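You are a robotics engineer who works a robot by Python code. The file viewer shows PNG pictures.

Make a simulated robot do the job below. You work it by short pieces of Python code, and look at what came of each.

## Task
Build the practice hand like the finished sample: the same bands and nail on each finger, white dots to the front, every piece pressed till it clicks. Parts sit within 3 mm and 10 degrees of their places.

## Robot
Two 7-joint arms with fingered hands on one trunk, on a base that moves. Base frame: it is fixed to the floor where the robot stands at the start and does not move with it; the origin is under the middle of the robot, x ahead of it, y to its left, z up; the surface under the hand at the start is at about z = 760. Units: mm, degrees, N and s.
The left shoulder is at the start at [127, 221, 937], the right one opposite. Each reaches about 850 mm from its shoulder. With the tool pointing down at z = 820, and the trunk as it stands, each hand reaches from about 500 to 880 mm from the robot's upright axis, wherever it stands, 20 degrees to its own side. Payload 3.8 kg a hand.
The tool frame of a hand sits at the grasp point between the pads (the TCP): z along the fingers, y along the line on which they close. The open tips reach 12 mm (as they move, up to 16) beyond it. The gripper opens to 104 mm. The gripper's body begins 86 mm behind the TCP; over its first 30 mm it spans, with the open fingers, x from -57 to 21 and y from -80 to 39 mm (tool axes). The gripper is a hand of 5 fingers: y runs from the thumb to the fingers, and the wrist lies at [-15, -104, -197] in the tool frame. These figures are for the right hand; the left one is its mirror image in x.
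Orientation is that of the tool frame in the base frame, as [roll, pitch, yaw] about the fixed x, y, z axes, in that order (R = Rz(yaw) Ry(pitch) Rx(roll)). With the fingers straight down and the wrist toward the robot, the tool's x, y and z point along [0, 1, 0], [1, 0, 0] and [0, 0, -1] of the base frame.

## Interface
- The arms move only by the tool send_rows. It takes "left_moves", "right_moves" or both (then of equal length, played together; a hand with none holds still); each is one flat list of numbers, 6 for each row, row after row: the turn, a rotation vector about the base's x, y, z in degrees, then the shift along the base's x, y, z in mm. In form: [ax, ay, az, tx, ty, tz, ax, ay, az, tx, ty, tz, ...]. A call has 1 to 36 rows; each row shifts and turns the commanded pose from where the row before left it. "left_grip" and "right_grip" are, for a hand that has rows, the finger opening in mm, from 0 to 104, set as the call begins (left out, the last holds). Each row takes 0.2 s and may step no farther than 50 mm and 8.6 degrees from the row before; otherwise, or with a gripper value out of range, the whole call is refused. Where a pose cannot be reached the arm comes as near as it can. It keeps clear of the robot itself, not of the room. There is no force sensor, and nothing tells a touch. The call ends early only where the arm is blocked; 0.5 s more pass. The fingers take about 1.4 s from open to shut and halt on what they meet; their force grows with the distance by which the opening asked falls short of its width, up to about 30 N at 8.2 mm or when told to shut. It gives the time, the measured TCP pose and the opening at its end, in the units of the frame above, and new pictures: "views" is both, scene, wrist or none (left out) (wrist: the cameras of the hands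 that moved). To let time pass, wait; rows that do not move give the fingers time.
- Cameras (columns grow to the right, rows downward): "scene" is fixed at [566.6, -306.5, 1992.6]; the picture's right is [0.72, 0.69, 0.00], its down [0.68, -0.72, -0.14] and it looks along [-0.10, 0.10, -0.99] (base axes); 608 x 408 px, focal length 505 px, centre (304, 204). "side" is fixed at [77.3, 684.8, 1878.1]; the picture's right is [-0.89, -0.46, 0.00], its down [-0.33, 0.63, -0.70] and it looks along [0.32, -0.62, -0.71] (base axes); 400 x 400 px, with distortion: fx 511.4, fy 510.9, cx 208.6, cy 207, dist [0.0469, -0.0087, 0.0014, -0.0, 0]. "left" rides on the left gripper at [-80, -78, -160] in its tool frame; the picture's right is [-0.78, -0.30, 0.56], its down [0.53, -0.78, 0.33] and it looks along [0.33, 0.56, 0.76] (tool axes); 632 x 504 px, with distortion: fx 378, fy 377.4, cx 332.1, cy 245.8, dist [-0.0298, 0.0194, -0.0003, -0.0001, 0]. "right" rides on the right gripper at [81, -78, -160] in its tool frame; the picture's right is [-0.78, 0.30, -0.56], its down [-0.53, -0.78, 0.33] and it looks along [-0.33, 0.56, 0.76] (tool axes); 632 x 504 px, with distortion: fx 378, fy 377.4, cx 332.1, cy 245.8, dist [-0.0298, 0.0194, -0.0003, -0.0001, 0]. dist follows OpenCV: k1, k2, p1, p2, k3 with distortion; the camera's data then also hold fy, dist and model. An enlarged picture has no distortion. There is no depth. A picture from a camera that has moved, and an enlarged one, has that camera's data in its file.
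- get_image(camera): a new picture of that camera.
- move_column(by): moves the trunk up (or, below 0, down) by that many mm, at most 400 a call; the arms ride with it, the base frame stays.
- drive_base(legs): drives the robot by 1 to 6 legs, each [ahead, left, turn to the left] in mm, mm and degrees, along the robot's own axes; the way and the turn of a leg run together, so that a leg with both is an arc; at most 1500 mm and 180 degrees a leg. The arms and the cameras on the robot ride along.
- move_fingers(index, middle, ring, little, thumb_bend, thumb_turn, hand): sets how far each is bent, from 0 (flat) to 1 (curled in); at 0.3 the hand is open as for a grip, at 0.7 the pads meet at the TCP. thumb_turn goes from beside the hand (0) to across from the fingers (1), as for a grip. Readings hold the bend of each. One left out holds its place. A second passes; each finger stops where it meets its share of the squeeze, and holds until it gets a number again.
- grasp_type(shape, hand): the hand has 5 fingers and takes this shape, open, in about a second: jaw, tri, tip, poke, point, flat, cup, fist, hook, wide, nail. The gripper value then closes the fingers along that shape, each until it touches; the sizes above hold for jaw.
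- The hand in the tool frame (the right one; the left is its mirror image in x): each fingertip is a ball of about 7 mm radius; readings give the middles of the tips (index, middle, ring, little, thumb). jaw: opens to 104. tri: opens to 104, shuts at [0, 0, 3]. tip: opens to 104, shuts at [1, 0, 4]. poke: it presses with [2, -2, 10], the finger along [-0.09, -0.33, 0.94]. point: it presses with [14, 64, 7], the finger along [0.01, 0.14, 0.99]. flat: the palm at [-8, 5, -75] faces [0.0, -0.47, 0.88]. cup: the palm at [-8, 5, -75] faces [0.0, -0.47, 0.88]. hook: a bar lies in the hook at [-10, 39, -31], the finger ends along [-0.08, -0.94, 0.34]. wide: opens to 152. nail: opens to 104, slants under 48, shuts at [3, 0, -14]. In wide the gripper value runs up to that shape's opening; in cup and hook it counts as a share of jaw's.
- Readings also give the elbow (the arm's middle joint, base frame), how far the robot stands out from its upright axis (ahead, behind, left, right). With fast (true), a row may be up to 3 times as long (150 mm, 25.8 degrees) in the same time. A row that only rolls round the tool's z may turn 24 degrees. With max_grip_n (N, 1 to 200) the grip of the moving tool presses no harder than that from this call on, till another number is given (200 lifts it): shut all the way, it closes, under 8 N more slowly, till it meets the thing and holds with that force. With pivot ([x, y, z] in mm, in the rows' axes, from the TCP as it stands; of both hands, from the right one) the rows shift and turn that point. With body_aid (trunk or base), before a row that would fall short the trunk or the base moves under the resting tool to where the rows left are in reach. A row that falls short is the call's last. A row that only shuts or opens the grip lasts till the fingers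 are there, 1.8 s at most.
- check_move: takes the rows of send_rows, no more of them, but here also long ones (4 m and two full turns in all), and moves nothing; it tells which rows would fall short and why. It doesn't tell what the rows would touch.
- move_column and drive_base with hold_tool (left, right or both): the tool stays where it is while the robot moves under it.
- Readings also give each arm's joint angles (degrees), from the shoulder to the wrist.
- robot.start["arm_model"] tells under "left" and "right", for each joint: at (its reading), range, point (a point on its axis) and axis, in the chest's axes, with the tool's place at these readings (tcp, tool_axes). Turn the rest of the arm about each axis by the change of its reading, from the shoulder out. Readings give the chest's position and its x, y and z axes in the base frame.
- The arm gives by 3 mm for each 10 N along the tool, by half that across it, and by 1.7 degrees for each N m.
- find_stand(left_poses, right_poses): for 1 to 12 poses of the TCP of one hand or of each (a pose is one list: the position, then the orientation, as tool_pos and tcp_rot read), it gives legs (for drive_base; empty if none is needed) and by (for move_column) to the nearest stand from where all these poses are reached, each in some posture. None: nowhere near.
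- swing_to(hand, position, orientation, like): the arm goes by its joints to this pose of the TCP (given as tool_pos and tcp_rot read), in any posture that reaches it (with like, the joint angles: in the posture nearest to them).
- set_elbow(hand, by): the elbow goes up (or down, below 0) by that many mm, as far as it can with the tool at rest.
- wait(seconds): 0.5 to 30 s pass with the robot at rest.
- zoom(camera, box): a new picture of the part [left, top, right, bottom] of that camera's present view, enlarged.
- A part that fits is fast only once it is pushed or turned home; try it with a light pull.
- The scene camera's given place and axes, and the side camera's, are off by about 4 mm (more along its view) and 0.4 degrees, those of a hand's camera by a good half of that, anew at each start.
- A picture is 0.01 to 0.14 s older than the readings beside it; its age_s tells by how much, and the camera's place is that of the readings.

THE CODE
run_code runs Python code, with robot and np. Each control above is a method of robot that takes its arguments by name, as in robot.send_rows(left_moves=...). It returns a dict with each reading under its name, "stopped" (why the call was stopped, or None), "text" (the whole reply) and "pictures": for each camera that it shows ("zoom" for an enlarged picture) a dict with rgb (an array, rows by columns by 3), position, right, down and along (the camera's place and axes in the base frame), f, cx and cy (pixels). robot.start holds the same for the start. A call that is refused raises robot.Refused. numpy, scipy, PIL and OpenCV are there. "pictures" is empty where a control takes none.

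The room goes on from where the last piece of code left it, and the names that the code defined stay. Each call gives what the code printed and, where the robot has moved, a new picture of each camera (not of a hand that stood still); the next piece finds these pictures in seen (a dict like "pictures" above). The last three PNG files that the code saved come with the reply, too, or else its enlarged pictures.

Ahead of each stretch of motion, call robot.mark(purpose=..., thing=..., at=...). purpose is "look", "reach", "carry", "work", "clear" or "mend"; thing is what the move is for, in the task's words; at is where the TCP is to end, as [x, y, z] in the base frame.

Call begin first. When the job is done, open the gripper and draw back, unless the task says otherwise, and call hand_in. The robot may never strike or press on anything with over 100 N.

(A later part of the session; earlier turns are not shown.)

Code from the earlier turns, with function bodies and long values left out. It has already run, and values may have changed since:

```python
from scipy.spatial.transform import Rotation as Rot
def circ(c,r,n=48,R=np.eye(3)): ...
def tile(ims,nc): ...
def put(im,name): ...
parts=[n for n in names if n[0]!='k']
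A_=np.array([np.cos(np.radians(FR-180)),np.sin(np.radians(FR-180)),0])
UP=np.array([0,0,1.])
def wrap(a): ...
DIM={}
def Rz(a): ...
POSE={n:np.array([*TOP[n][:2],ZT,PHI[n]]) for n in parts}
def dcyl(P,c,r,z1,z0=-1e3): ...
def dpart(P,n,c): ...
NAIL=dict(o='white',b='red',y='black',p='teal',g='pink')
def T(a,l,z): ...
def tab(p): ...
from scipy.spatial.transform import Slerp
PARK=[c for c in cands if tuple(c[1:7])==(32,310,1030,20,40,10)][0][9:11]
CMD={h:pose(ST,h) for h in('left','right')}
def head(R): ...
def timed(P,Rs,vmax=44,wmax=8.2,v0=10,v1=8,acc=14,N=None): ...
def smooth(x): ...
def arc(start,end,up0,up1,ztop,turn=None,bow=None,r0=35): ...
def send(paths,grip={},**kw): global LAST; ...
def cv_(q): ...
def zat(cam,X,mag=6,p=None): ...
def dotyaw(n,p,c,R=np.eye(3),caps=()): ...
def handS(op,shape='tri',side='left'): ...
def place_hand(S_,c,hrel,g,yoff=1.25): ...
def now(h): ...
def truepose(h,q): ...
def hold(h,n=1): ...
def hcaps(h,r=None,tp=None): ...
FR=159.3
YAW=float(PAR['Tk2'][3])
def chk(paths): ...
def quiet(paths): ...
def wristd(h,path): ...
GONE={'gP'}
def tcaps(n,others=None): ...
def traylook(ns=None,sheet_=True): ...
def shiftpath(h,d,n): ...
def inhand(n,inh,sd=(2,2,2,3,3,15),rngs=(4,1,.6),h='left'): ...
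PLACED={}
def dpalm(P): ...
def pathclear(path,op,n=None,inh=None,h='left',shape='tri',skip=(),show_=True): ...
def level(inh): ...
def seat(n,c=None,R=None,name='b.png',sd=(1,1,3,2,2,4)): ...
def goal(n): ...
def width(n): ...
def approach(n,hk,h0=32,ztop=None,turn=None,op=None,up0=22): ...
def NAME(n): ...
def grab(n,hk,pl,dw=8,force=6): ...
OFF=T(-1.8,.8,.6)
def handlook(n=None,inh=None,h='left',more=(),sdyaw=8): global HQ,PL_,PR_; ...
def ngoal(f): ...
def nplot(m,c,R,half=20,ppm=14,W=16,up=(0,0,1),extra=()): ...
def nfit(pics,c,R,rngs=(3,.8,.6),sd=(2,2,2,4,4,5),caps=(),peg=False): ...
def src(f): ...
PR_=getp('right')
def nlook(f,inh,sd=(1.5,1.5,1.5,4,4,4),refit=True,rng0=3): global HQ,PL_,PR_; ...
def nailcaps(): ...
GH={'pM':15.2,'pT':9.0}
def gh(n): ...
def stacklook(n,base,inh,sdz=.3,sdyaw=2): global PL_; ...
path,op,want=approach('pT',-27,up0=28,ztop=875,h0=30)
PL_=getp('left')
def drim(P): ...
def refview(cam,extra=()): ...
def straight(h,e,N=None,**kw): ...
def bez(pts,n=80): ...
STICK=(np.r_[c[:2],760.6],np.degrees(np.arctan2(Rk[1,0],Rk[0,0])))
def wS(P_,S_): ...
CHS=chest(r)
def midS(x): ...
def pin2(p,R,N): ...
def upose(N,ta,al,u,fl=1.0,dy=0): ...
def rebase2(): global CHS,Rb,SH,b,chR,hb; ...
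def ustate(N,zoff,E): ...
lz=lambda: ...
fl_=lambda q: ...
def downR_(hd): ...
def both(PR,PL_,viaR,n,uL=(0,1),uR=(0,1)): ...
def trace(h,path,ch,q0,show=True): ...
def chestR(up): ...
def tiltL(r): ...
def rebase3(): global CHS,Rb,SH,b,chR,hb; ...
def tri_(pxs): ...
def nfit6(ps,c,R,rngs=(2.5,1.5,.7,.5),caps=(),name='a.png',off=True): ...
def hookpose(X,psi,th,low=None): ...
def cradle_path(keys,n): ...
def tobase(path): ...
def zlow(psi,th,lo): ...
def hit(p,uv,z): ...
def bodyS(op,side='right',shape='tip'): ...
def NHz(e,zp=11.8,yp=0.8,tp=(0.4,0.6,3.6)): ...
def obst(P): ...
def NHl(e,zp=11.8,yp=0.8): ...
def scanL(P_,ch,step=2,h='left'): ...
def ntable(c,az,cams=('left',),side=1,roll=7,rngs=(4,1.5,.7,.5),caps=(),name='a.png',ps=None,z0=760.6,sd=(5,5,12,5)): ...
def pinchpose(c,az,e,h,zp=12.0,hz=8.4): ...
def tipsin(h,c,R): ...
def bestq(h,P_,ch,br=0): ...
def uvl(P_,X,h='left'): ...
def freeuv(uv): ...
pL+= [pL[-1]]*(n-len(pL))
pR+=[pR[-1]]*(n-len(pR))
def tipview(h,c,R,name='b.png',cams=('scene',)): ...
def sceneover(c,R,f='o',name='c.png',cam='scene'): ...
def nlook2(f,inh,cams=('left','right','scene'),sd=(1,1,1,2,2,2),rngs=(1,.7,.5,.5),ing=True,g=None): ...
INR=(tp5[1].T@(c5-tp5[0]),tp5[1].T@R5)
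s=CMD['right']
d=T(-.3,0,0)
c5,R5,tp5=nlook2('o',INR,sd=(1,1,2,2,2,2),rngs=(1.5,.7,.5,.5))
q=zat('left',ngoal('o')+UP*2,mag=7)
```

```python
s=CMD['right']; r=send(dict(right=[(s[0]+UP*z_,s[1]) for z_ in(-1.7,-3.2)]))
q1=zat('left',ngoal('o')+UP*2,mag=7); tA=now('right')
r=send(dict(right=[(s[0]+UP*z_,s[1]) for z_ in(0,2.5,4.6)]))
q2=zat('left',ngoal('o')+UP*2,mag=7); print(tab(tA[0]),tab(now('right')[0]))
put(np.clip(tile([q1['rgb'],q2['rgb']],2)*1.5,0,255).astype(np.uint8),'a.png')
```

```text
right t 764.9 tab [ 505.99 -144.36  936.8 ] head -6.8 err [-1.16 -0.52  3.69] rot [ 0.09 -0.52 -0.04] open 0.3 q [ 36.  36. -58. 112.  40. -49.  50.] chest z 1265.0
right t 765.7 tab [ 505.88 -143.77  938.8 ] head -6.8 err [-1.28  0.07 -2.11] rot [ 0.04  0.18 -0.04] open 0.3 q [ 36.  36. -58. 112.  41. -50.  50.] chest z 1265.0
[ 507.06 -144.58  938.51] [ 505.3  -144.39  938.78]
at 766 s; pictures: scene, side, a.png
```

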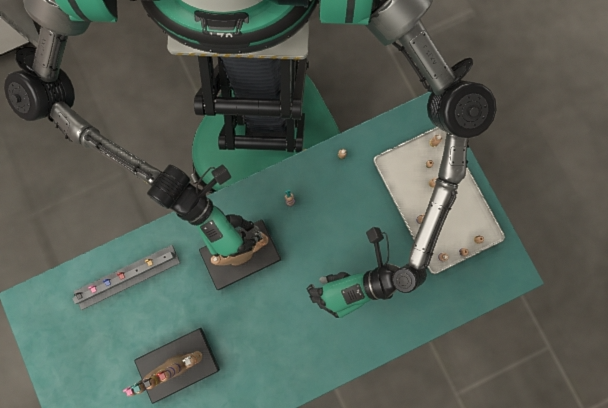

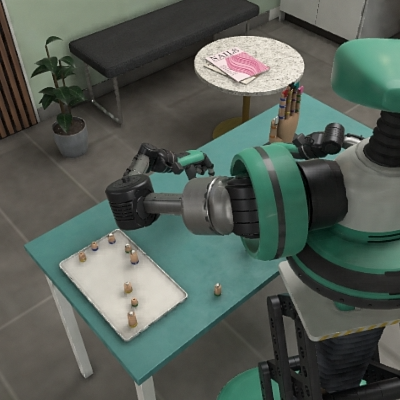

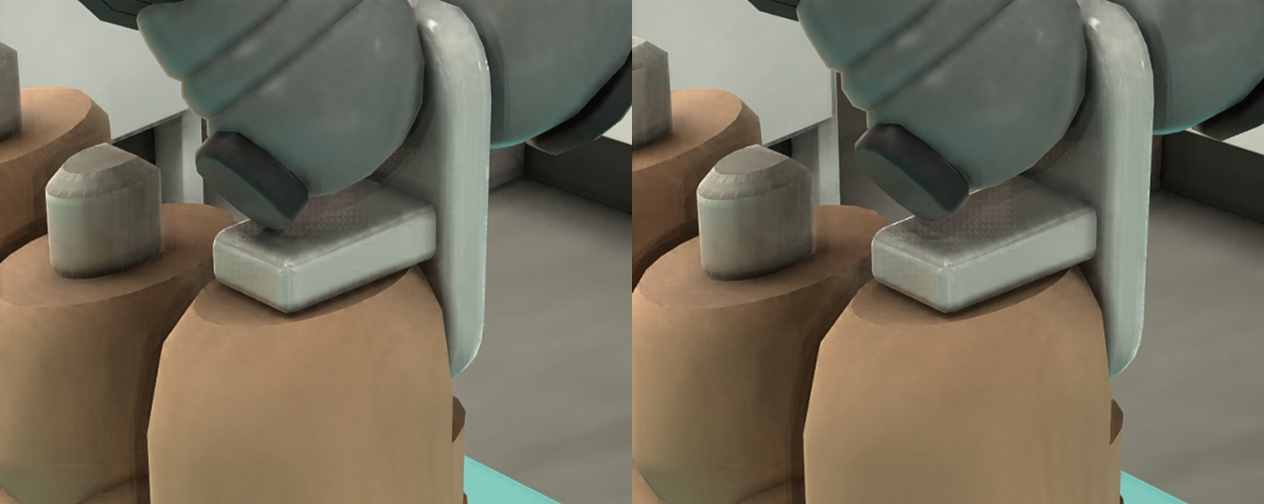

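```python
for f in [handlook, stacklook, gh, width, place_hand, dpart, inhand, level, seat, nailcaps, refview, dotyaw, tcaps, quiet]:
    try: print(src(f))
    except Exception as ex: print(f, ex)
print({k:[round(float(v[x]),1) for x in('r0','r1','L')] for k,v in DIM.items() if k in parts})
print({k:(tab(POSE[k][:3]).round(1).tolist(),round(wrap(POSE[k][3]-FR+180))) for k in parts if k not in PLACED}, STICK, OFF)
```

```text
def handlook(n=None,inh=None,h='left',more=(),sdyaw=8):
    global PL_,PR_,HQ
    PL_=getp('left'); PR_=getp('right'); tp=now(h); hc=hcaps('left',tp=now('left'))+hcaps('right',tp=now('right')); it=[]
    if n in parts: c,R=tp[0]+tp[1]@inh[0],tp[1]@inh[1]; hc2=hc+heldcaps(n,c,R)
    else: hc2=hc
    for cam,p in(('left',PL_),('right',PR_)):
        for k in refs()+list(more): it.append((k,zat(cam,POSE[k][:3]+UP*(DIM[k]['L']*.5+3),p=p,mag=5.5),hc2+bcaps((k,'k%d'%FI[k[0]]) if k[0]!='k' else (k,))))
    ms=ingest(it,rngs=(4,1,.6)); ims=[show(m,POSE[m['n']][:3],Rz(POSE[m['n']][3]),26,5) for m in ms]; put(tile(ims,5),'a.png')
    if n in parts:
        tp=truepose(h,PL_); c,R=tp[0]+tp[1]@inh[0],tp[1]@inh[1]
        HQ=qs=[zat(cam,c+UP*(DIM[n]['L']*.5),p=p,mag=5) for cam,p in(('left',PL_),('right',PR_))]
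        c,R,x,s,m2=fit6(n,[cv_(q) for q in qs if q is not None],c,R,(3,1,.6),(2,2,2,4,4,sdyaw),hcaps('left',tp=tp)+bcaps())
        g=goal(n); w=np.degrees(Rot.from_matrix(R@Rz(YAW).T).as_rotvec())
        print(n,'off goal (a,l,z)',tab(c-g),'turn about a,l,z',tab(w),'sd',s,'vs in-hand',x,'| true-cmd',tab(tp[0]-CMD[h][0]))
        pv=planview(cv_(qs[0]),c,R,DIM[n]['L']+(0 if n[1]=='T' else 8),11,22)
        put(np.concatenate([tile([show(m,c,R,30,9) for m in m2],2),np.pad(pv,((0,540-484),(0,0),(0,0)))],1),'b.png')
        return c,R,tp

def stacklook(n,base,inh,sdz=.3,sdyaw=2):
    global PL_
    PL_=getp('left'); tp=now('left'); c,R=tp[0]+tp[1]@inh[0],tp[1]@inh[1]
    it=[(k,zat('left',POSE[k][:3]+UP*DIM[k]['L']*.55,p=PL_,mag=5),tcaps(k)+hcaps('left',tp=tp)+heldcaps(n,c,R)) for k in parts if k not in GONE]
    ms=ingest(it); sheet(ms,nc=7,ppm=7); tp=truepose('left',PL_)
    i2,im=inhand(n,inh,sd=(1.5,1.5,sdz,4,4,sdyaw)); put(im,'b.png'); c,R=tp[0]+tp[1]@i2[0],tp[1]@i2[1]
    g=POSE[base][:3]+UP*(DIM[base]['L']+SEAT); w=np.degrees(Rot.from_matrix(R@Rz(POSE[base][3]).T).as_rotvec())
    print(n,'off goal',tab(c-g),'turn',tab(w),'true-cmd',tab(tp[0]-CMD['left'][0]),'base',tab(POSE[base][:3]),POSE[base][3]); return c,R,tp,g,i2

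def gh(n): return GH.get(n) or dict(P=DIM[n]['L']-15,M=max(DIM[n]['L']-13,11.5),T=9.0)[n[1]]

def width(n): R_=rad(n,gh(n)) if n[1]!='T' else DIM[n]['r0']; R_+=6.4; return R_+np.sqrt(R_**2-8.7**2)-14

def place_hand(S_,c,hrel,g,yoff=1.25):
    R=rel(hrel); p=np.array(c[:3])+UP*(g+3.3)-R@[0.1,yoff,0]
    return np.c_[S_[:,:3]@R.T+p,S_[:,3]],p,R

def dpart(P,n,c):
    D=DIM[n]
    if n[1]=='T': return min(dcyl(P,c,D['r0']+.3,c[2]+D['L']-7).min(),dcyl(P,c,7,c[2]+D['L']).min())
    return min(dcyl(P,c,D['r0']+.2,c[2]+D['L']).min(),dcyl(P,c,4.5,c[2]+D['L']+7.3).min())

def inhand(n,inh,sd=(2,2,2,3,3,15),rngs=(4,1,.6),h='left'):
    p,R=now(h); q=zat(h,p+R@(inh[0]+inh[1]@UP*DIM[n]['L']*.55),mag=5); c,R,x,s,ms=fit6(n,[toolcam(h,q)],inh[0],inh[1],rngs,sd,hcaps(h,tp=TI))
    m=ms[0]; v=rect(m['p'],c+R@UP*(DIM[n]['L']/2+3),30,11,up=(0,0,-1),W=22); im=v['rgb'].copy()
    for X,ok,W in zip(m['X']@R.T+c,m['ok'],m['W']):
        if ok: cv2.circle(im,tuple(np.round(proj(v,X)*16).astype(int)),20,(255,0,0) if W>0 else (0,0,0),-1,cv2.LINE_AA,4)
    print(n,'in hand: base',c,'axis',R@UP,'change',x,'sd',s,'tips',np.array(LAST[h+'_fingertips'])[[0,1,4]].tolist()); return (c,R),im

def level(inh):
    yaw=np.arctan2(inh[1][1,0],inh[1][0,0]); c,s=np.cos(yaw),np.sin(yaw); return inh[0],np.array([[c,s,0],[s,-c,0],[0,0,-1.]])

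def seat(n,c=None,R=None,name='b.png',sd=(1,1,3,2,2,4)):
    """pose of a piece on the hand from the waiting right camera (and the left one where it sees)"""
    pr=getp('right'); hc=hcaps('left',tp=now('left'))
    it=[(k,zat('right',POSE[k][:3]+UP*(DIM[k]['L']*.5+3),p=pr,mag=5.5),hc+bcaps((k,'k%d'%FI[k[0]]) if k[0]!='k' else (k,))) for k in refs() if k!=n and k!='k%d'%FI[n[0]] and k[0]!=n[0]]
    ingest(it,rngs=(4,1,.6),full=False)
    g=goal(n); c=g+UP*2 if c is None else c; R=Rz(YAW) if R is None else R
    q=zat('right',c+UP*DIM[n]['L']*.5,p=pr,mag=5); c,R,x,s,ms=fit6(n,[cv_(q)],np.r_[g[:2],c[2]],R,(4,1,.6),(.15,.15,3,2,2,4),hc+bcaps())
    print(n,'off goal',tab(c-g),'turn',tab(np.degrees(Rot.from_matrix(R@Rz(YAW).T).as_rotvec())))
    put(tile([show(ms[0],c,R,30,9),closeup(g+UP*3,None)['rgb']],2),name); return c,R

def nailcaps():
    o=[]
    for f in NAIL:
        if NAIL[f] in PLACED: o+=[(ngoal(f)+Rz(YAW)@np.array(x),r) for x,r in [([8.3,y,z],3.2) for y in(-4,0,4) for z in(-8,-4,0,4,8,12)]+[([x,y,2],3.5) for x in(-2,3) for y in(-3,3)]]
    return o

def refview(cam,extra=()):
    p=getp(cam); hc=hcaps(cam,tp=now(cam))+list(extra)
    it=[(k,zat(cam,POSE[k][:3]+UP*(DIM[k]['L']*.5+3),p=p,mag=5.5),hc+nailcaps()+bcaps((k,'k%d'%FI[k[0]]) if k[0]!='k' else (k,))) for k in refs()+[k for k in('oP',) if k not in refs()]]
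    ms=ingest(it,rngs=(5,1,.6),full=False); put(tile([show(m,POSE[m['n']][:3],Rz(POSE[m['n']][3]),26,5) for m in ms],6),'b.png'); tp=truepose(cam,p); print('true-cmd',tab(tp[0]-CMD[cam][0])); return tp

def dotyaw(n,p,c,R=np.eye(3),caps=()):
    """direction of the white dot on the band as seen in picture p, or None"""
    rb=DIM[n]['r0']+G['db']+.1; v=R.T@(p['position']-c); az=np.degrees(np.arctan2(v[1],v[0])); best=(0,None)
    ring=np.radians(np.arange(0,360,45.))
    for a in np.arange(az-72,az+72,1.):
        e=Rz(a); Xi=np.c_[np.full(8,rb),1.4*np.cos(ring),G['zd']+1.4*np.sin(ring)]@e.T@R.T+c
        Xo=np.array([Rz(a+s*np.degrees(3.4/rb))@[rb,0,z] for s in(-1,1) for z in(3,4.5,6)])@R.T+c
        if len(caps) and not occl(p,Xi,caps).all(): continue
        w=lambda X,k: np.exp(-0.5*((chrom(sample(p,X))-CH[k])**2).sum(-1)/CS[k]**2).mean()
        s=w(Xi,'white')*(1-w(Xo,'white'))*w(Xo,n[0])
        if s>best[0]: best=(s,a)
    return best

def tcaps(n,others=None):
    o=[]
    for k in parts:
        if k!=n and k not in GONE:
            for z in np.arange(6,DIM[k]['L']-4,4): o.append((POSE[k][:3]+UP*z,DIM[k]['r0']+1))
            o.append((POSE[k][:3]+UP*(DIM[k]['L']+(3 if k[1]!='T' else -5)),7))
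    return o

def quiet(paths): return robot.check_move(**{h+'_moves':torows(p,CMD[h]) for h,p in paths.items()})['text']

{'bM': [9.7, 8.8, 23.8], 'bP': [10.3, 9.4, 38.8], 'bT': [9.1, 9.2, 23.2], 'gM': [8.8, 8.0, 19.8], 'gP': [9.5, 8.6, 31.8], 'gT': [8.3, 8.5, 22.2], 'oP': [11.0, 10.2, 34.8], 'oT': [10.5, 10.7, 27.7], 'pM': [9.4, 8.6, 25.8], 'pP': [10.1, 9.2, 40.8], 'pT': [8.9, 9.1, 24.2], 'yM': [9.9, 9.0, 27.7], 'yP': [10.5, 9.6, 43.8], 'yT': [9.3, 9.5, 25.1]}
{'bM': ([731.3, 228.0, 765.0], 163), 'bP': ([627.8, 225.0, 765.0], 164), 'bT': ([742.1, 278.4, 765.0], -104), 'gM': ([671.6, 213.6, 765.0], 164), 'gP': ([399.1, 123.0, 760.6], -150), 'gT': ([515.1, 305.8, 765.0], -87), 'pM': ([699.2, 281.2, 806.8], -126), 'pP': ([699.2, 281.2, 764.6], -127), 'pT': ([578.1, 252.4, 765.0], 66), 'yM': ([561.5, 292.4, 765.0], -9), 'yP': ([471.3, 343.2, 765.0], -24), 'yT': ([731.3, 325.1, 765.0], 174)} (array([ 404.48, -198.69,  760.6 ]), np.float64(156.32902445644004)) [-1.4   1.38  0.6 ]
at 766 s; pictures: none, as the robot has not moved
```

```python
import functools
HPS=np.arange(-130,81,5); REM=['gP','gM','gT','bP','bM','bT','yP','yM','yT']
def nailS(f):
    return np.array([[*(ngoal(f)+Rz(YAW)@np.array(x)),r] for x,r in [([8.3,y,z],2) for y in(-4.6,0,4.6) for z in(-8,-4,0,4,8,12,14.2)]+[([x,y,2],2.5) for x in(-2,3) for y in(-3,3)]])
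def dS(P,Q): return (np.linalg.norm(P[:,None,:3]-Q[None,:,:3],axis=-1)-P[:,3:]-Q[:,3]).min()
def dobs(P,k):
    if k=='ring': return min([dpart(P,x,goal(x)) for x in('pP','pM','pT')]+[dS(P,nailS('p'))])
    if k=='base': return min(dpalm(P),dpart(P,'oT',goal('oT')),dpart(P,'oP',goal('oP')),dS(P,nailS('o')))
    return dpart(P,k,goal(k))
TAB_={}
def entry(name,n,ppose,g_,gz,others,selfskip):
    dl=wrap(YAW-ppose[3]); rows=[]
    for hp in HPS:
        hk=wrap(hp-dl); P,p,R=place_hand(handS(width(n)+11),ppose,hk,gz,0); P2,p2,R2=place_hand(np.r_[handS(width(n)+7),handS(width(n))],g_,hp,gz,0)
        b1=bestq('left',(p,R),CHS); b2=bestq('left',(p2+UP*5,R2),CHS)
        rows.append(dict(hp=hp,hk=round(hk),m=min(b1[0] if b1 else -99,b2[0] if b2 else -99) if -150<hk<85 else -99,rim=drim(P),pick={k:dpart(P,k,POSE[k]) for k in REM if k!=name},place={k:dobs(P2,k) for k in others if k not in selfskip}))
    TAB_[name]=rows
OTH=REM+['ring','base']
for n in REM: entry(n,n,POSE[n],goal(n),gh(n),OTH,[k for k in REM if k[0]==n[0]])
sp=np.r_[STICK[0]+UP*(goal('pM')-goal('pP'))[2],STICK[1]]; entry('ringM','pM',sp,goal('pM'),gh('pM')+2,OTH,['ring'])
sp=np.r_[STICK[0]+UP*(goal('pT')-goal('pP'))[2],STICK[1]]; entry('ringT','pT',sp,goal('pT'),gh('pT'),OTH,['ring'])
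def bestopt(name,done,mmin=12):
    o=[]
    for r_ in TAB_[name]:
        if r_['m']<mmin: continue
        pk=min([r_['rim']]+[v for k,v in r_['pick'].items() if k not in done]); pl_=min(v for k,v in r_['place'].items() if k in done or k=='base')
        o.append((round(float(min(pk,pl_)),1),int(r_['hp']),r_['hk'],r_['m'],round(float(pk),1),round(float(pl_),1)))
    return sorted(o,reverse=True)
def plan_(ringv):
    @functools.lru_cache(None)
    def f(done):
        if len(done)==10: return (),()
        best=None
        for n in REM+['ring']:
            if n in done or (n!='ring' and n[1]!='P' and n[0]+'PMT'['PMT'.index(n[1])-1] not in done): continue
            o=bestopt(ringv if n=='ring' else n,done)
            if not o: continue
            v,seq=f(frozenset(done|{n})); val=tuple(sorted(v+(min(o[0][0],10),)))
            if best is None or val>best[0]: best=(val,((n,o[0]),)+seq)
        return best
    return f(frozenset())
for rv in('ringM','ringT'):
    v,seq=plan_(rv); print(rv,v)
    for s_ in seq: print('  ',s_)
```

```text
ringM (-3.8, -3.2, -2.0, -0.6, -0.0, 0.7, 6.8, 7.0, 7.1, 10)
   ('gP', (7.0, -5, 25, 28, 39.2, 7.0))
   ('yP', (17.1, -90, 66, 24, 19.6, 17.1))
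   ('bP', (6.8, 10, -6, 28, 6.8, 7.2))
   ('gM', (7.1, 20, 4, 21, 7.1, 7.4))
   ('bM', (-2.0, 15, -2, 26, -2.0, 7.6))
   ('bT', (-3.8, -115, -39, 58, -3.8, 10.3))
   ('yM', (-3.2, -130, 41, 40, 24.2, -3.2))
   ('yT', (-0.6, -55, -60, 50, -0.6, 0.3))
   ('ring', (0.7, -35, -38, 43, 212.9, 0.7))
   ('gT', (-0.0, -30, 63, 30, 35.8, -0.0))
ringT (-3.8, -3.2, -2.0, -0.6, 4.1, 6.8, 7.0, 7.1, 10, 10)
   ('gP', (7.0, -5, 25, 28, 39.2, 7.0))
   ('yP', (17.1, -90, 66, 24, 19.6, 17.1))
   ('bP', (6.8, 10, -6, 28, 6.8, 7.2))
   ('gM', (7.1, 20, 4, 21, 7.1, 7.4))
   ('gT', (28.4, -10, 83, 20, 30.0, 28.4))
   ('bM', (-2.0, 15, -2, 26, -2.0, 7.6))
   ('bT', (-3.8, -115, -39, 58, -3.8, 10.3))
   ('yM', (-3.2, -130, 41, 40, 47.9, -3.2))
   ('yT', (-0.6, -55, -60, 50, -0.6, 0.3))
   ('ring', (4.1, -30, -33, 40, 218.4, 4.1))
at 766 s; pictures: none, as the robot has not moved
```

```python
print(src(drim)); print(GH,{n:(round(width(n),1),round(gh(n),1)) for n in REM})
HPS=np.arange(-200,81,10)
def entry(name,n,ppose,g_,gz,others,selfskip,ex=8):
    dl=wrap(YAW-ppose[3]); rows=[]
    for hp in HPS:
        hk=wrap(hp-dl); hk=hk-360 if hk>85 else hk
        P,p,R=place_hand(handS(width(n)+ex),ppose,hk,gz,0); P2,p2,R2=place_hand(np.r_[handS(width(n)+7),handS(width(n))],g_,hp,gz,0)
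        b1=bestq('left',(p,R),CHS); b2=bestq('left',(p2+UP*5,R2),CHS)
        rows.append(dict(hp=hp,hk=round(hk),m=min(b1[0] if b1 else -99,b2[0] if b2 else -99),rim=drim(P),pick={k:dpart(P,k,POSE[k]) for k in REM if k!=name},place={k:dobs(P2,k) for k in others if k not in selfskip}))
    TAB_[name]=rows
for n in REM: entry(n,n,POSE[n],goal(n),gh(n),OTH,[k for k in REM if k[0]==n[0]])
for n in('bM','bT','yM','yT','gT'):
    print(n)
    for r_ in TAB_[n]:
        if r_['m']>8: print('  ',r_['hp'],r_['hk'],'m',r_['m'],'rim %.1f'%r_['rim'],{k:round(v) for k,v in r_['pick'].items() if v<5},'|',{k:round(v) for k,v in r_['place'].items() if v<5})
```

```text
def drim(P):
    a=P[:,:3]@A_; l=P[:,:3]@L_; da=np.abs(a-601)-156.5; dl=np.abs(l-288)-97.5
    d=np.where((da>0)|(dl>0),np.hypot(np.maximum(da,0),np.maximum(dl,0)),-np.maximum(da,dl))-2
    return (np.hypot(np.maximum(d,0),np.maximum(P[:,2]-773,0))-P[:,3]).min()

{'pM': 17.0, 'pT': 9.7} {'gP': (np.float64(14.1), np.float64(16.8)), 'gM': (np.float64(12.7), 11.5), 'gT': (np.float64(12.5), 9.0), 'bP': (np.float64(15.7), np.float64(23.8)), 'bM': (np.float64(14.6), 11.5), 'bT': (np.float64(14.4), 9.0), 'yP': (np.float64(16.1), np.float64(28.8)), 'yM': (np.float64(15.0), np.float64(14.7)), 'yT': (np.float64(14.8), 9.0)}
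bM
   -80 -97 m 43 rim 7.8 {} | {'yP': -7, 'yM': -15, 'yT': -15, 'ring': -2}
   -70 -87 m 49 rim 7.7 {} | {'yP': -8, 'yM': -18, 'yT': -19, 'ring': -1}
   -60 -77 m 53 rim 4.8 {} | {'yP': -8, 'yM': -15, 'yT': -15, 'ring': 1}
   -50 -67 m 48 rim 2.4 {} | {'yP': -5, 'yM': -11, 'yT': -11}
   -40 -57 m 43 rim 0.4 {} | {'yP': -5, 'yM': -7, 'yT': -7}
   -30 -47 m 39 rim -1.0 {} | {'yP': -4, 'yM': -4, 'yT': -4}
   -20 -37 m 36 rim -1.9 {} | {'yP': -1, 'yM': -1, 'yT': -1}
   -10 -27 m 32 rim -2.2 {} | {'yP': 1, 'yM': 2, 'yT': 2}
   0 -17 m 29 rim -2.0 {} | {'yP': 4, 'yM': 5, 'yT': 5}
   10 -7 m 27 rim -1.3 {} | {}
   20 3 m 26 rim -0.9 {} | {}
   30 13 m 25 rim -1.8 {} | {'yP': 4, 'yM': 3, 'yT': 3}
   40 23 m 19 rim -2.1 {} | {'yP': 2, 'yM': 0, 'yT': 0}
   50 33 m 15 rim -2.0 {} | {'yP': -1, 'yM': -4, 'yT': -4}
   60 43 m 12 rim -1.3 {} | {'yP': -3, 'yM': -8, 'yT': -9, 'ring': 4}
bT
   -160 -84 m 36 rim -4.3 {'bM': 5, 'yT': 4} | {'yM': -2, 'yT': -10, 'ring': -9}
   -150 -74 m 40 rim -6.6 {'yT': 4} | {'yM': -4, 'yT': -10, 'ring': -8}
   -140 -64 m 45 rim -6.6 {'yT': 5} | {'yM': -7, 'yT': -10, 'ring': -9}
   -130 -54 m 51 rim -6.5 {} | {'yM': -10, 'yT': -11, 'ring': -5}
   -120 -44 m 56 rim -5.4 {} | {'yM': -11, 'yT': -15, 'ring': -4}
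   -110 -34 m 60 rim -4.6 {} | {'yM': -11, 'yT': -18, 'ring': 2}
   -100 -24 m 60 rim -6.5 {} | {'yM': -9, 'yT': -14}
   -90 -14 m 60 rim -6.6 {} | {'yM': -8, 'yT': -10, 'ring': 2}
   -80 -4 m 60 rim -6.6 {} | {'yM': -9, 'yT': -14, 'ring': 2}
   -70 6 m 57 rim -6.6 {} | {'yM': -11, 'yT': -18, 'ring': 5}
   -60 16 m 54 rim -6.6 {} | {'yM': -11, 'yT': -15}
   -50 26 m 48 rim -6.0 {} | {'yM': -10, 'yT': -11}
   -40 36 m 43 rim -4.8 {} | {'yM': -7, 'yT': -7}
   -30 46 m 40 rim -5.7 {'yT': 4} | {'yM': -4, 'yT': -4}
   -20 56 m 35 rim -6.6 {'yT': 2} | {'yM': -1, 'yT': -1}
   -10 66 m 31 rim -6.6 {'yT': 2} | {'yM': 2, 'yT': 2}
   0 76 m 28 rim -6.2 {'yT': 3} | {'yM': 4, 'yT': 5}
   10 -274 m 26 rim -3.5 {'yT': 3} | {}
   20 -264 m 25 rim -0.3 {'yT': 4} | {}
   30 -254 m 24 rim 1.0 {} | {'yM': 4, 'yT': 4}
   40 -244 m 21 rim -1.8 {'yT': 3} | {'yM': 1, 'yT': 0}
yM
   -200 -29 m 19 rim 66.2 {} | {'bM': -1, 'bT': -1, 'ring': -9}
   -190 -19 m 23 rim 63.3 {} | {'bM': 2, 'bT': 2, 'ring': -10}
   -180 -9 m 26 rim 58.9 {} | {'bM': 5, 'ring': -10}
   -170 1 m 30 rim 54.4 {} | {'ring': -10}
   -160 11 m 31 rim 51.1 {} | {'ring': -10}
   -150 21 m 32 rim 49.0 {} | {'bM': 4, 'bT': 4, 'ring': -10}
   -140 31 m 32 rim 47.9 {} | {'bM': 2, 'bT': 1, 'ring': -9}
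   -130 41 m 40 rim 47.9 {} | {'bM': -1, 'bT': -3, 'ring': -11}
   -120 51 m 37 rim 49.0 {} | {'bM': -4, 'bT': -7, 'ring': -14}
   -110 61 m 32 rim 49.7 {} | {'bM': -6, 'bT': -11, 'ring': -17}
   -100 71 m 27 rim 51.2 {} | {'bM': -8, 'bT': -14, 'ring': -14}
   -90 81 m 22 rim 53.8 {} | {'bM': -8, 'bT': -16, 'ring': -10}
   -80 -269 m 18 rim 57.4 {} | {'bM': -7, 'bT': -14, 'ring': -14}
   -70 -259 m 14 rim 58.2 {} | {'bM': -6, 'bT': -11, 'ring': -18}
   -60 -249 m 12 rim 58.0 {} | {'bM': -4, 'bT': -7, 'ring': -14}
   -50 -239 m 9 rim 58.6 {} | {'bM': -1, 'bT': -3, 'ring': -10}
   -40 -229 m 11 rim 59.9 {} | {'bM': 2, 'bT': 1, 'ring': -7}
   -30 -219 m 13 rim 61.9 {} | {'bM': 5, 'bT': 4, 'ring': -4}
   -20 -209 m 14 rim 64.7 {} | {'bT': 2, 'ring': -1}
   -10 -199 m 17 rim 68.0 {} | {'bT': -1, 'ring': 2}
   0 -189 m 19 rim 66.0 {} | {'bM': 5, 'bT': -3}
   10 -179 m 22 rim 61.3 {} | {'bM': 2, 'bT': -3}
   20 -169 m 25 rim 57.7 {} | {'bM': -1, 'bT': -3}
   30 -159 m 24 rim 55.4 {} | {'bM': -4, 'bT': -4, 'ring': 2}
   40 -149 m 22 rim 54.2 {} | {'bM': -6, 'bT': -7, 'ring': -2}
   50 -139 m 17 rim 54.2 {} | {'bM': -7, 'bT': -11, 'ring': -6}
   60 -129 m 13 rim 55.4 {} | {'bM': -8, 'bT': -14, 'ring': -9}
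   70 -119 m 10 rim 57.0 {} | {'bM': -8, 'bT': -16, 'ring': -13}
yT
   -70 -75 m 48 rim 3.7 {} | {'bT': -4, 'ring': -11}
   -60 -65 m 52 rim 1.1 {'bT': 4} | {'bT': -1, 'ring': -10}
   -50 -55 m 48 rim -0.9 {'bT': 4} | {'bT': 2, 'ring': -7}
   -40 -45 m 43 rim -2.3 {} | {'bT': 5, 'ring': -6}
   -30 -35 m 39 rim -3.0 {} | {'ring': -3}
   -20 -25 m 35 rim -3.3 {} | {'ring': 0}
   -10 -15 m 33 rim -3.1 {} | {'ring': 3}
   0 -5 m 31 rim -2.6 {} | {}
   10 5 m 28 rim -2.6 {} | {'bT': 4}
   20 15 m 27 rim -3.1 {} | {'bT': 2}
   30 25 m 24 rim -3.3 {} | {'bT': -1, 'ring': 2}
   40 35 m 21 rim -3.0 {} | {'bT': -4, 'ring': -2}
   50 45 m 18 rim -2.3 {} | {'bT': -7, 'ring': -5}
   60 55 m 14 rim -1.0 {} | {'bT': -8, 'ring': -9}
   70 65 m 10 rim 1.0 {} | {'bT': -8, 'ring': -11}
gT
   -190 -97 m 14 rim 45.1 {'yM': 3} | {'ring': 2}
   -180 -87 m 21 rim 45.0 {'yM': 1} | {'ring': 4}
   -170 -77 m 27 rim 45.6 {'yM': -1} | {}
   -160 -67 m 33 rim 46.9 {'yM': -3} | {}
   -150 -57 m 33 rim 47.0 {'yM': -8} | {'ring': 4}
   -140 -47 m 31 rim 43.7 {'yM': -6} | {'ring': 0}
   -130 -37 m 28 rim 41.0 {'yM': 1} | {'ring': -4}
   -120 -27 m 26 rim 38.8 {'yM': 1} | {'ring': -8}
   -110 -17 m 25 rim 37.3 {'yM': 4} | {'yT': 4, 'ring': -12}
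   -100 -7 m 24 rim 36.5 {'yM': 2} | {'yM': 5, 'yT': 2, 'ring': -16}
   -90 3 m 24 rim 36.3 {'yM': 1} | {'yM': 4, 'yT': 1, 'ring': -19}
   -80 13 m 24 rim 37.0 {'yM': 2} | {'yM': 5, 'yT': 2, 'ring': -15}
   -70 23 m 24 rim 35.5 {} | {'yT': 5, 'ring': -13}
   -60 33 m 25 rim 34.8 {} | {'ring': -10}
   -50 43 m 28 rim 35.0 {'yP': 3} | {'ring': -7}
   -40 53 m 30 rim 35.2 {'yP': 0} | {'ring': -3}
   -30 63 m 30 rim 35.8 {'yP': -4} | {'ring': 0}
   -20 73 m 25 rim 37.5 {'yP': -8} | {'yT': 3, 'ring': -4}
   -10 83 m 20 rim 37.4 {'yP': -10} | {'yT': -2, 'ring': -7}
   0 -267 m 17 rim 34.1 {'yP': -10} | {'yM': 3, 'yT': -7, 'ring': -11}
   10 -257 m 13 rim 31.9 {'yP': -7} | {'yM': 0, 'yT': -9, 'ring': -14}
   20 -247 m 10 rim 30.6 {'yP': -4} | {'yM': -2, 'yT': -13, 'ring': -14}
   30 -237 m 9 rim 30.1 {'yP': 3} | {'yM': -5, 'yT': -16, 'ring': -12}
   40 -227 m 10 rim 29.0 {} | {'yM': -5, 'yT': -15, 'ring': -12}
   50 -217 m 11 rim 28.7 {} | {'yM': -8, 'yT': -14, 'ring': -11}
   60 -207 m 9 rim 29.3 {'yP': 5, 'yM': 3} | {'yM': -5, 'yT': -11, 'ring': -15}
at 766 s; pictures: none, as the robot has not moved
```

```python
robot.mark(purpose='clear',thing='white nail',at=[float(x) for x in PARK[0]])
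r=send(dict(right=shiftpath('right',-UP*1.2,1)),dict(right=14))
PLACED['white']=True
s=CMD['right']; up=(s[0]+UP*22-s[1][:,2]*6,s[1])
r=send(dict(right=straight('right',up,vmax=10,v0=4,v1=10,acc=5)))
q2=zat('left',ngoal('o')+UP*2,mag=6); put(np.clip(q2['rgb']*1.5,0,255).astype(np.uint8),'a.png')
c_,R_,x_,s_,ms=nfit([cv_(q2),cv_(zat('scene',ngoal('o'),mag=12))],ngoal('o'),Rz(160),(1,.7,.5),(.3,.3,2,2,2,3),peg=False); print('white off goal',tab(c_-ngoal('o')),x_)
LAST=robot.grasp_type(shape='tri',hand='left')
```

```text
right t 766.4 tab [ 506.62 -143.48  940.4 ] head -6.7 err [-0.53  0.36  0.69] rot [ 0.02 -0.08  0.01] open 1.3 q [ 36.  36. -58. 113.  41. -50.  50.] chest z 1265.1
right t 767.9 tab [ 504.56 -147.36  966.5 ] head -6.8 err [-1.91 -0.57 -0.39] rot [-0.07  0.02 -0.04] open 11.9 q [ 38.  36. -56. 115.  43. -54.  51.] chest z 1265.0
white off goal [-0.48  0.18 -0.29] [ 0.47 -0.19 -0.29 -0.58 -0.6  -0.73]
at 769 s; pictures: scene, right, left, side, a.png
```

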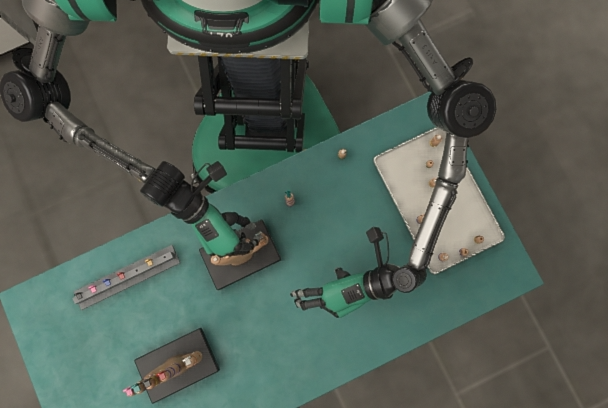

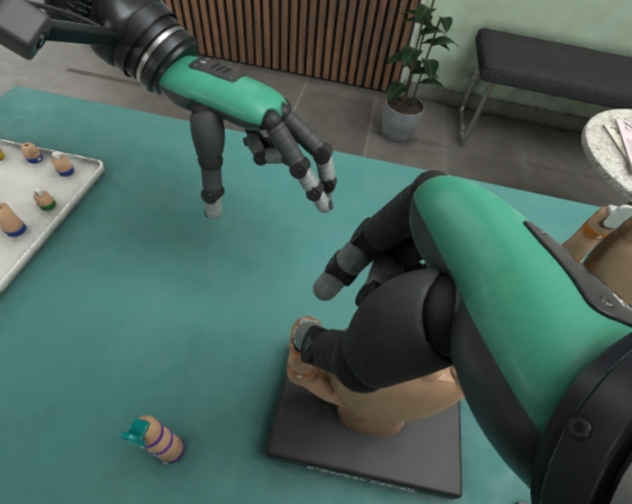

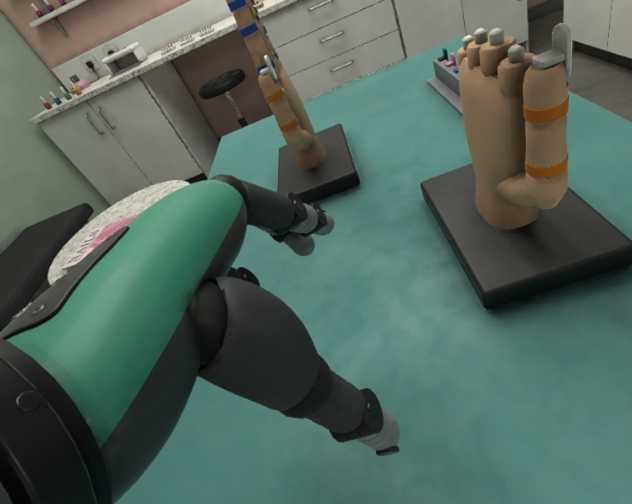

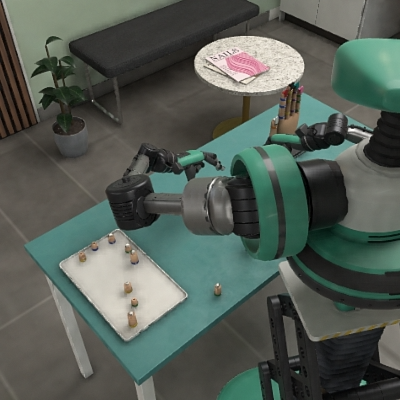

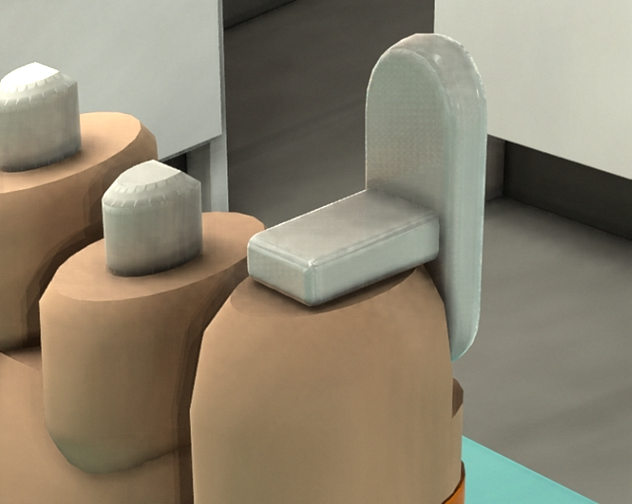

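```python
def envclear(P,skip=()):
    d=dict(rim=drim(P) if P[:,2].min()<800 else 99,palm=dpalm(P))
    for k in parts:
        if k in skip: continue
        if k in PLACED: d[k]=dpart(P,k,goal(k))
        elif k not in GONE: d[k]=dpart(P,k,POSE[k])
    for f in NAIL:
        if NAIL[f] in PLACED and NAIL[f] not in skip: d[NAIL[f]]=dS(P,nailS(f))
    if STICK is not None and 'stick' not in skip: d['stick']=dcyl(P,STICK[0],10.3,STICK[0][2]+110).min()
    k=min(d,key=d.get); return d[k],k
def pad2(pL,pR,dL=0,dR=0):
    pL=hold('left',dL)+list(pL); pR=hold('right',dR)+list(pR); n=max(len(pL),len(pR))
    return dict(left=pL+[pL[-1]]*(n-len(pL)),right=pR+[pR[-1]]*(n-len(pR)))
pL,op,pk=approach('gP',25,up0=0,ztop=900)
pR=timed(*arc(CMD['right'],PARK,0,0,1000),vmax=36,v0=10,v1=8,acc=10); print(len(pL),len(pR),op)
print([min(obst(wS(P_,bodyS(14))).items(),key=lambda x:x[1]) for P_ in pR])
print([min(obst(wS(P_,bodyS(60,'left','tri'))).items(),key=lambda x:x[1]) for P_ in pL])
pp=pad2(pL,pR); print(chk(pp))
```

```text
Traceback (most recent call last):
  File "code575", line 14, in <module>
    pL,op,pk=approach('gP',25,up0=0,ztop=900)
             ~~~~~~~~^^^^^^^^^^^^^^^^^^^^^^^^
  File "code64", line 5, in approach
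    path=route('left',hov,up0,12,ztop or max(CMD['left'][0][2]+up0,880),turn=turn); op=op or width(n)+11
  File "code44", line 12, in route
    raise RuntimeError('no route')
RuntimeError: no route
at 769 s; pictures: none, as the robot has not moved
```

```python
_,p,R=place_hand(np.zeros((1,4)),POSE['gP'],25,gh('gP'),0); hov=(p+UP*32-OFF,R)
pL=timed(*arc(CMD['left'],hov,0,0,hov[0][2],turn=25-head(CMD['left'][1]),r0=0,bow=T(25,25,8)),vmax=40,v0=10,v1=6,acc=10); print(wristd('left',pL).round())
pR=timed(*arc(CMD['right'],PARK,0,0,1000),vmax=36,v0=10,v1=8,acc=10); op=width('gP')+11; print(len(pL),len(pR),op)
print([min(obst(wS(P_,bodyS(14))).items(),key=lambda x:x[1]) for P_ in pR])
print([min(obst(wS(P_,bodyS(op,'left','tri'))).items(),key=lambda x:x[1]) for P_ in pL])
pp=pad2(pL,pR); print(chk(pp)); print(bestq('left',(p,R),CHS))
for o in trace('left',pL[::3]+[(p,R)],CHS,LAST['left_joint angles']): print(o)
```

```text
[542. 516. 484. 451. 420. 391. 363. 337. 313. 291. 272. 258. 249. 247. 251. 260. 272. 282.]
18 10 25.121257781979118
[('white', 26), ('palm', 35), ('palm', 42), ('palm', 55), ('palm', 73), ('palm', 92), ('rim', 99), ('rim', 99), ('rim', 99), ('rim', 99)]
[('table', 97), ('table', 98), ('rim', 99), ('rim', 99), ('rim', 99), ('rim', 99), ('rim', 99), ('rim', 99), ('rim', 99), ('rim', 99), ('gP', 89), ('gP', 72), ('gP', 54), ('gP', 37), ('gP', 24), ('gP', 13), ('gP', 3), ('gP', 1)]
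left hand would fall short: row 13, 14 (row 13: joint 4 at its end (1 is at the shoulder); short by 5.0 mm and 1.0 degrees; another posture of the arm reaches the last pose; with body_aid the robot looks for a place from which the rows are in reach)
left fingertips at the last pose, as now bent (base frame): [[475.0, -32.0, 809.0], [471.0, -14.0, 808.0], [407.0, -3.0, 868.0], [405.0, 8.0, 874.0], [359.0, -32.0, 810.0]]
right fingertips at the last pose, as now bent (base frame): [[284.0, -493.0, 950.0], [237.0, -506.0, 976.0], [229.0, -523.0, 977.0], [224.0, -535.0, 980.0], [261.0, -490.0, 933.0]]
False
(28, [-37.0, 33.0, -27.0, 132.0, -32.0, -86.0, 98.0], [181.0, 392.0, 1050.0])
([57.0, 52.0, -80.0, 70.0, 143.0, -47.0, -72.0], [559.0, 112.0, 1149.0])
([47.0, 71.0, -77.0, 98.0, 138.0, -22.0, -54.0], [549.0, 209.0, 1180.0])
([22.0, 85.0, -61.0, 120.0, -152.0, 10.0, -112.0], [527.0, 267.0, 1218.0])
([-44.0, 57.0, 6.0, 136.0, -163.0, 42.0, -115.0], [413.0, 332.0, 1132.0])
([-45.0, -1.0, 3.0, 144.0, -10.0, -61.0, 36.0], [158.0, 247.0, 1044.0])
([-52.0, -7.0, -9.0, 142.0, -40.0, -64.0, 57.0], [115.0, 240.0, 1071.0])
([-50.0, -8.0, -10.0, 132.0, -47.0, -61.0, 67.0], [116.0, 231.0, 1065.0])
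at 769 s; pictures: scene, side
```

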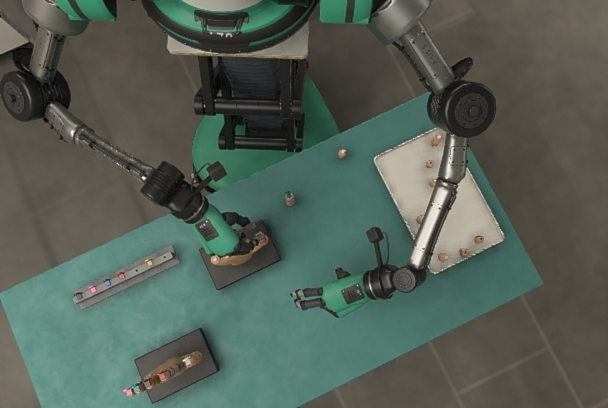

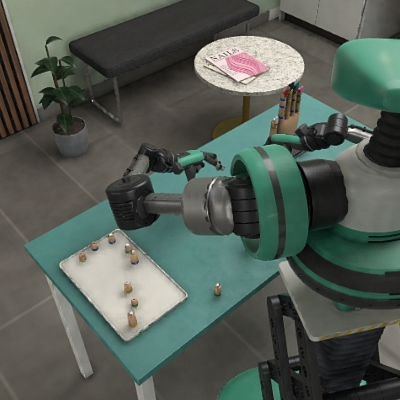

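```python
def tpath(h,pts,R1,u0=0,u1=1,turn=None,**kw):
    """TCP along a Bezier through control points; the turn (about z by 'turn', plus the rest) runs from share u0 to u1 of the way"""
    s=CMD[h]; X=bez([s[0]]+list(pts)); d=np.r_[0,np.cumsum(np.linalg.norm(np.diff(X,axis=0),axis=1))]; u=np.clip((d/d[-1]-u0)/(u1-u0),0,1); u=.6*u+.4*smooth(u)
    if turn is None: Rs=Slerp([0,1],Rot.from_matrix([s[1],R1]))(u).as_matrix()
    else:
        rest=Rot.from_matrix(R1@(Rz(turn)@s[1]).T).as_rotvec(); Rs=np.array([Rot.from_rotvec(rest*x).as_matrix()@Rz(turn*x)@s[1] for x in u])
    return timed(X,Rs,**kw)
pL=tpath('left',[T(590,20,850),T(500,100,825),hov[0]+T(25,-5,22),hov[0]+UP*22,hov[0]],hov[1],0,.62,turn=25-head(CMD['left'][1]),vmax=40,v0=10,v1=6,acc=10); print(wristd('left',pL).round())
print([min(obst(wS(P_,bodyS(op,'left','tri'))).items(),key=lambda x:x[1]) for P_ in pL])
pp=pad2(pL,pR); print(chk(pp))
for o in trace('left',pL[::2]+[(p,R)],CHS,LAST['left_joint angles']): print(o)
```

```text
[547. 529. 506. 480. 455. 431. 409. 388. 369. 354. 341. 332. 326. 324. 325. 315. 295. 281. 274. 275. 282.]
[('table', 95), ('table', 94), ('table', 92), ('table', 90), ('table', 89), ('table', 87), ('table', 86), ('table', 85), ('table', 84), ('table', 83), ('table', 82), ('table', 81), ('table', 80), ('table', 78), ('table', 76), ('table', 72), ('gP', 44), ('gP', 19), ('gP', 8), ('gP', 3), ('gP', 1)]
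True
([57.0, 51.0, -80.0, 68.0, 144.0, -47.0, -72.0], [559.0, 107.0, 1148.0])
([56.0, 60.0, -85.0, 82.0, 146.0, -31.0, -65.0], [561.0, 152.0, 1164.0])
([58.0, 69.0, -92.0, 97.0, 135.0, -12.0, -43.0], [558.0, 189.0, 1186.0])
([51.0, 74.0, -88.0, 109.0, -150.0, 12.0, -111.0], [549.0, 216.0, 1190.0])
([16.0, 72.0, -52.0, 118.0, -163.0, 33.0, -98.0], [522.0, 245.0, 1157.0])
([31.0, 73.0, -70.0, 125.0, 9.0, -53.0, 103.0], [534.0, 231.0, 1167.0])
([36.0, 68.0, -77.0, 128.0, 10.0, -74.0, 113.0], [539.0, 211.0, 1154.0])
([41.0, 62.0, -83.0, 128.0, 14.0, -93.0, 123.0], [541.0, 183.0, 1137.0])
([35.0, 64.0, -86.0, 135.0, 10.0, -101.0, 131.0], [533.0, 198.0, 1132.0])
([30.0, 64.0, -91.0, 139.0, 3.0, -104.0, 136.0], [525.0, 212.0, 1128.0])
([27.0, 63.0, -92.0, 138.0, -1.0, -103.0, 138.0], [518.0, 213.0, 1118.0])
([23.0, 60.0, -91.0, 132.0, -3.0, -100.0, 138.0], [509.0, 213.0, 1103.0])
at 769 s; pictures: scene, side
```

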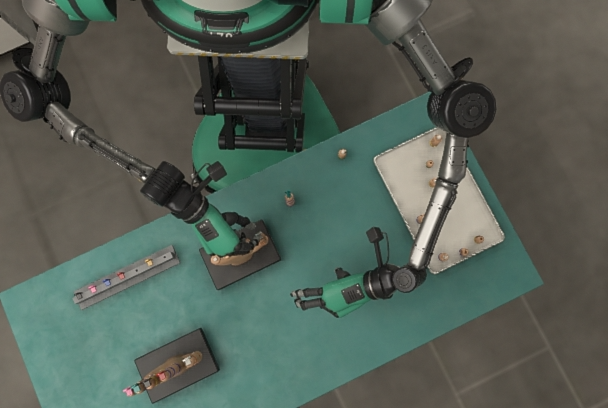

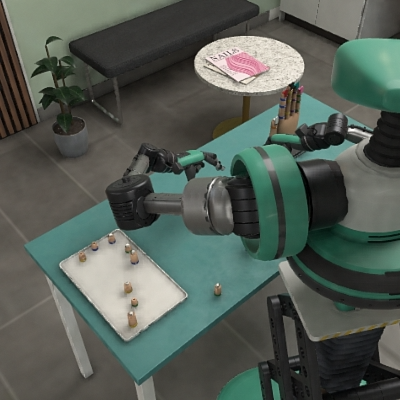

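```python
print(pathclear(pL,op))
robot.mark(purpose='reach',thing=NAME('gP'),at=[float(x) for x in p])
r=send(pp,dict(left=op,right=22),max_grip_n=6)
pl=traylook(['gP'])
print(tab(POSE['gP'][:3]),POSE['gP'][3], dotyaw('gP',cv_(zat('left',POSE['gP'][:3]+UP*10,p=pl,mag=5)),POSE['gP'][:3]))
```

```text
hand clearance 9.6 to gP at row 20 of 21; 
9.55514082507642
left t 775.0 tab [398.35 119.84 812.  ] head 24.8 err [-2.63 -2.24 -0.05] rot [ 0.  -0.  -0.2] open 24.5 q [-40.  29. -24. 137. -34. -88.  91.] chest z 1265.9
right t 775.0 tab [ 425.91 -363.3   945.9 ] head 11.5 err [-2.08  0.61  1.04] rot [-0.22  0.02 -0.38] open 18.9 q [ -2.  58. -19. 106. 134. -26. -77.] chest z 1265.9
Vleft[ 342.8 -113.1  972.2] [ 0.26 -0.07  0.31 -0.01 -0.    0.02]
[398.95 123.03 760.64] 185.7051297236363 (np.float64(0.4459832221387663), np.float64(-173.29571569676978))
at 775 s; pictures: scene, right, left, side, a.png
```

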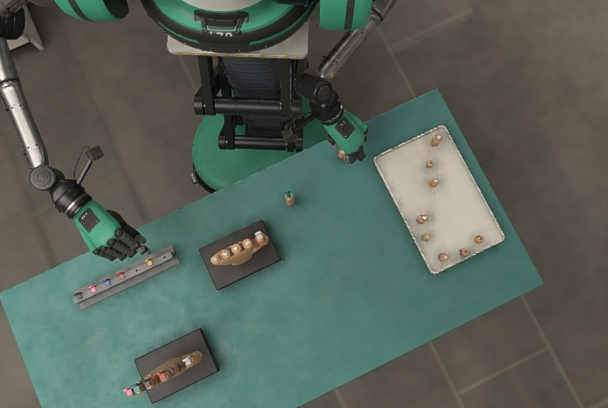

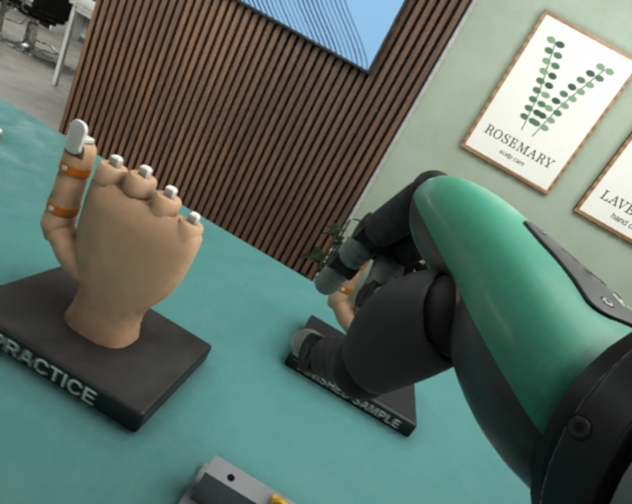

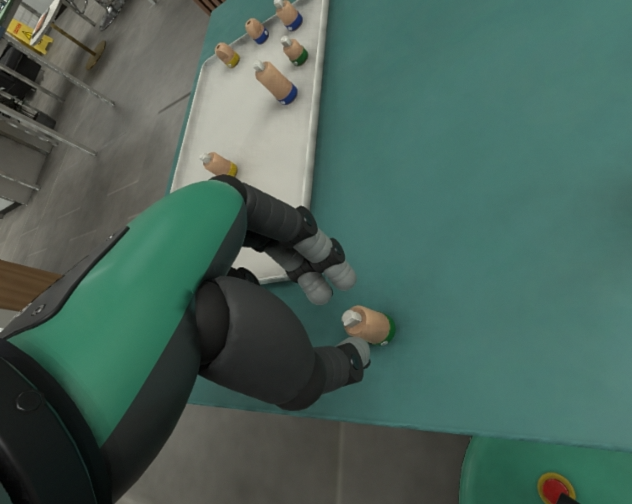

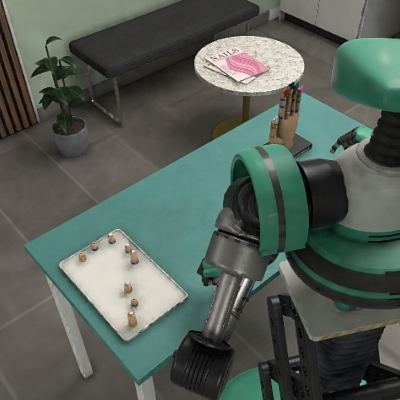

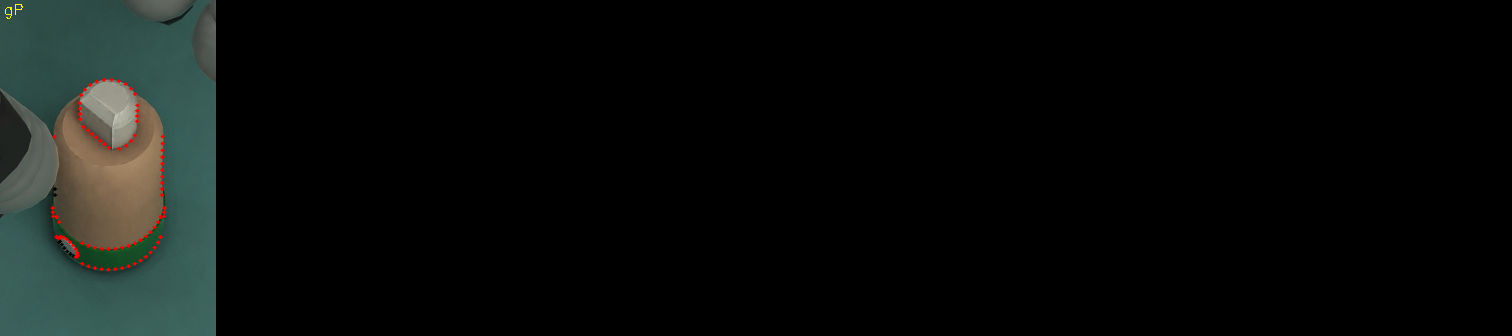

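```python
INH=grab('gP',25,pl)
```

```text
left t 776.2 tab [400.84 123.46 779.7 ] head 25.3 err [-1.75  0.01 -0.02] rot [ 0.28 -0.06  0.  ] open 24.5 q [-39.  28. -24. 131. -34. -84.  94.] chest z 1265.9
gP in hand: base [ 0.81 -1.37 19.73] axis [ 0.  0. -1.] change [ 1.05 -0.74  0.34  0.08 -0.03  0.04] sd [0.1  0.09 0.21 0.08 0.08 0.49] tips [[-9.2, 18.9, 4.2], [7.7, 19.9, 4.3], [0.1, -19.9, 3.3]]
left t 777.5 tab [400.77 123.64 779.8 ] head 25.3 err [-1.82  0.2   0.08] rot [ 0.28 -0.06  0.  ] open 12.4 q [-39.  28. -24. 131. -34. -84.  94.] chest z 1265.9
gP in hand: base [ 0.98  0.65 19.72] axis [ 0.02  0.03 -1.  ] change [-2.02 -0.11  0.01  0.93 -1.64 -1.06] sd [0.13 0.11 0.28 0.17 0.19 1.58] tips [[-8.7, 11.2, 4.1], [9.1, 12.8, 4.5], [0.4, -14.3, 3.1]]
at 777 s; pictures: scene, left, side, a.png
```

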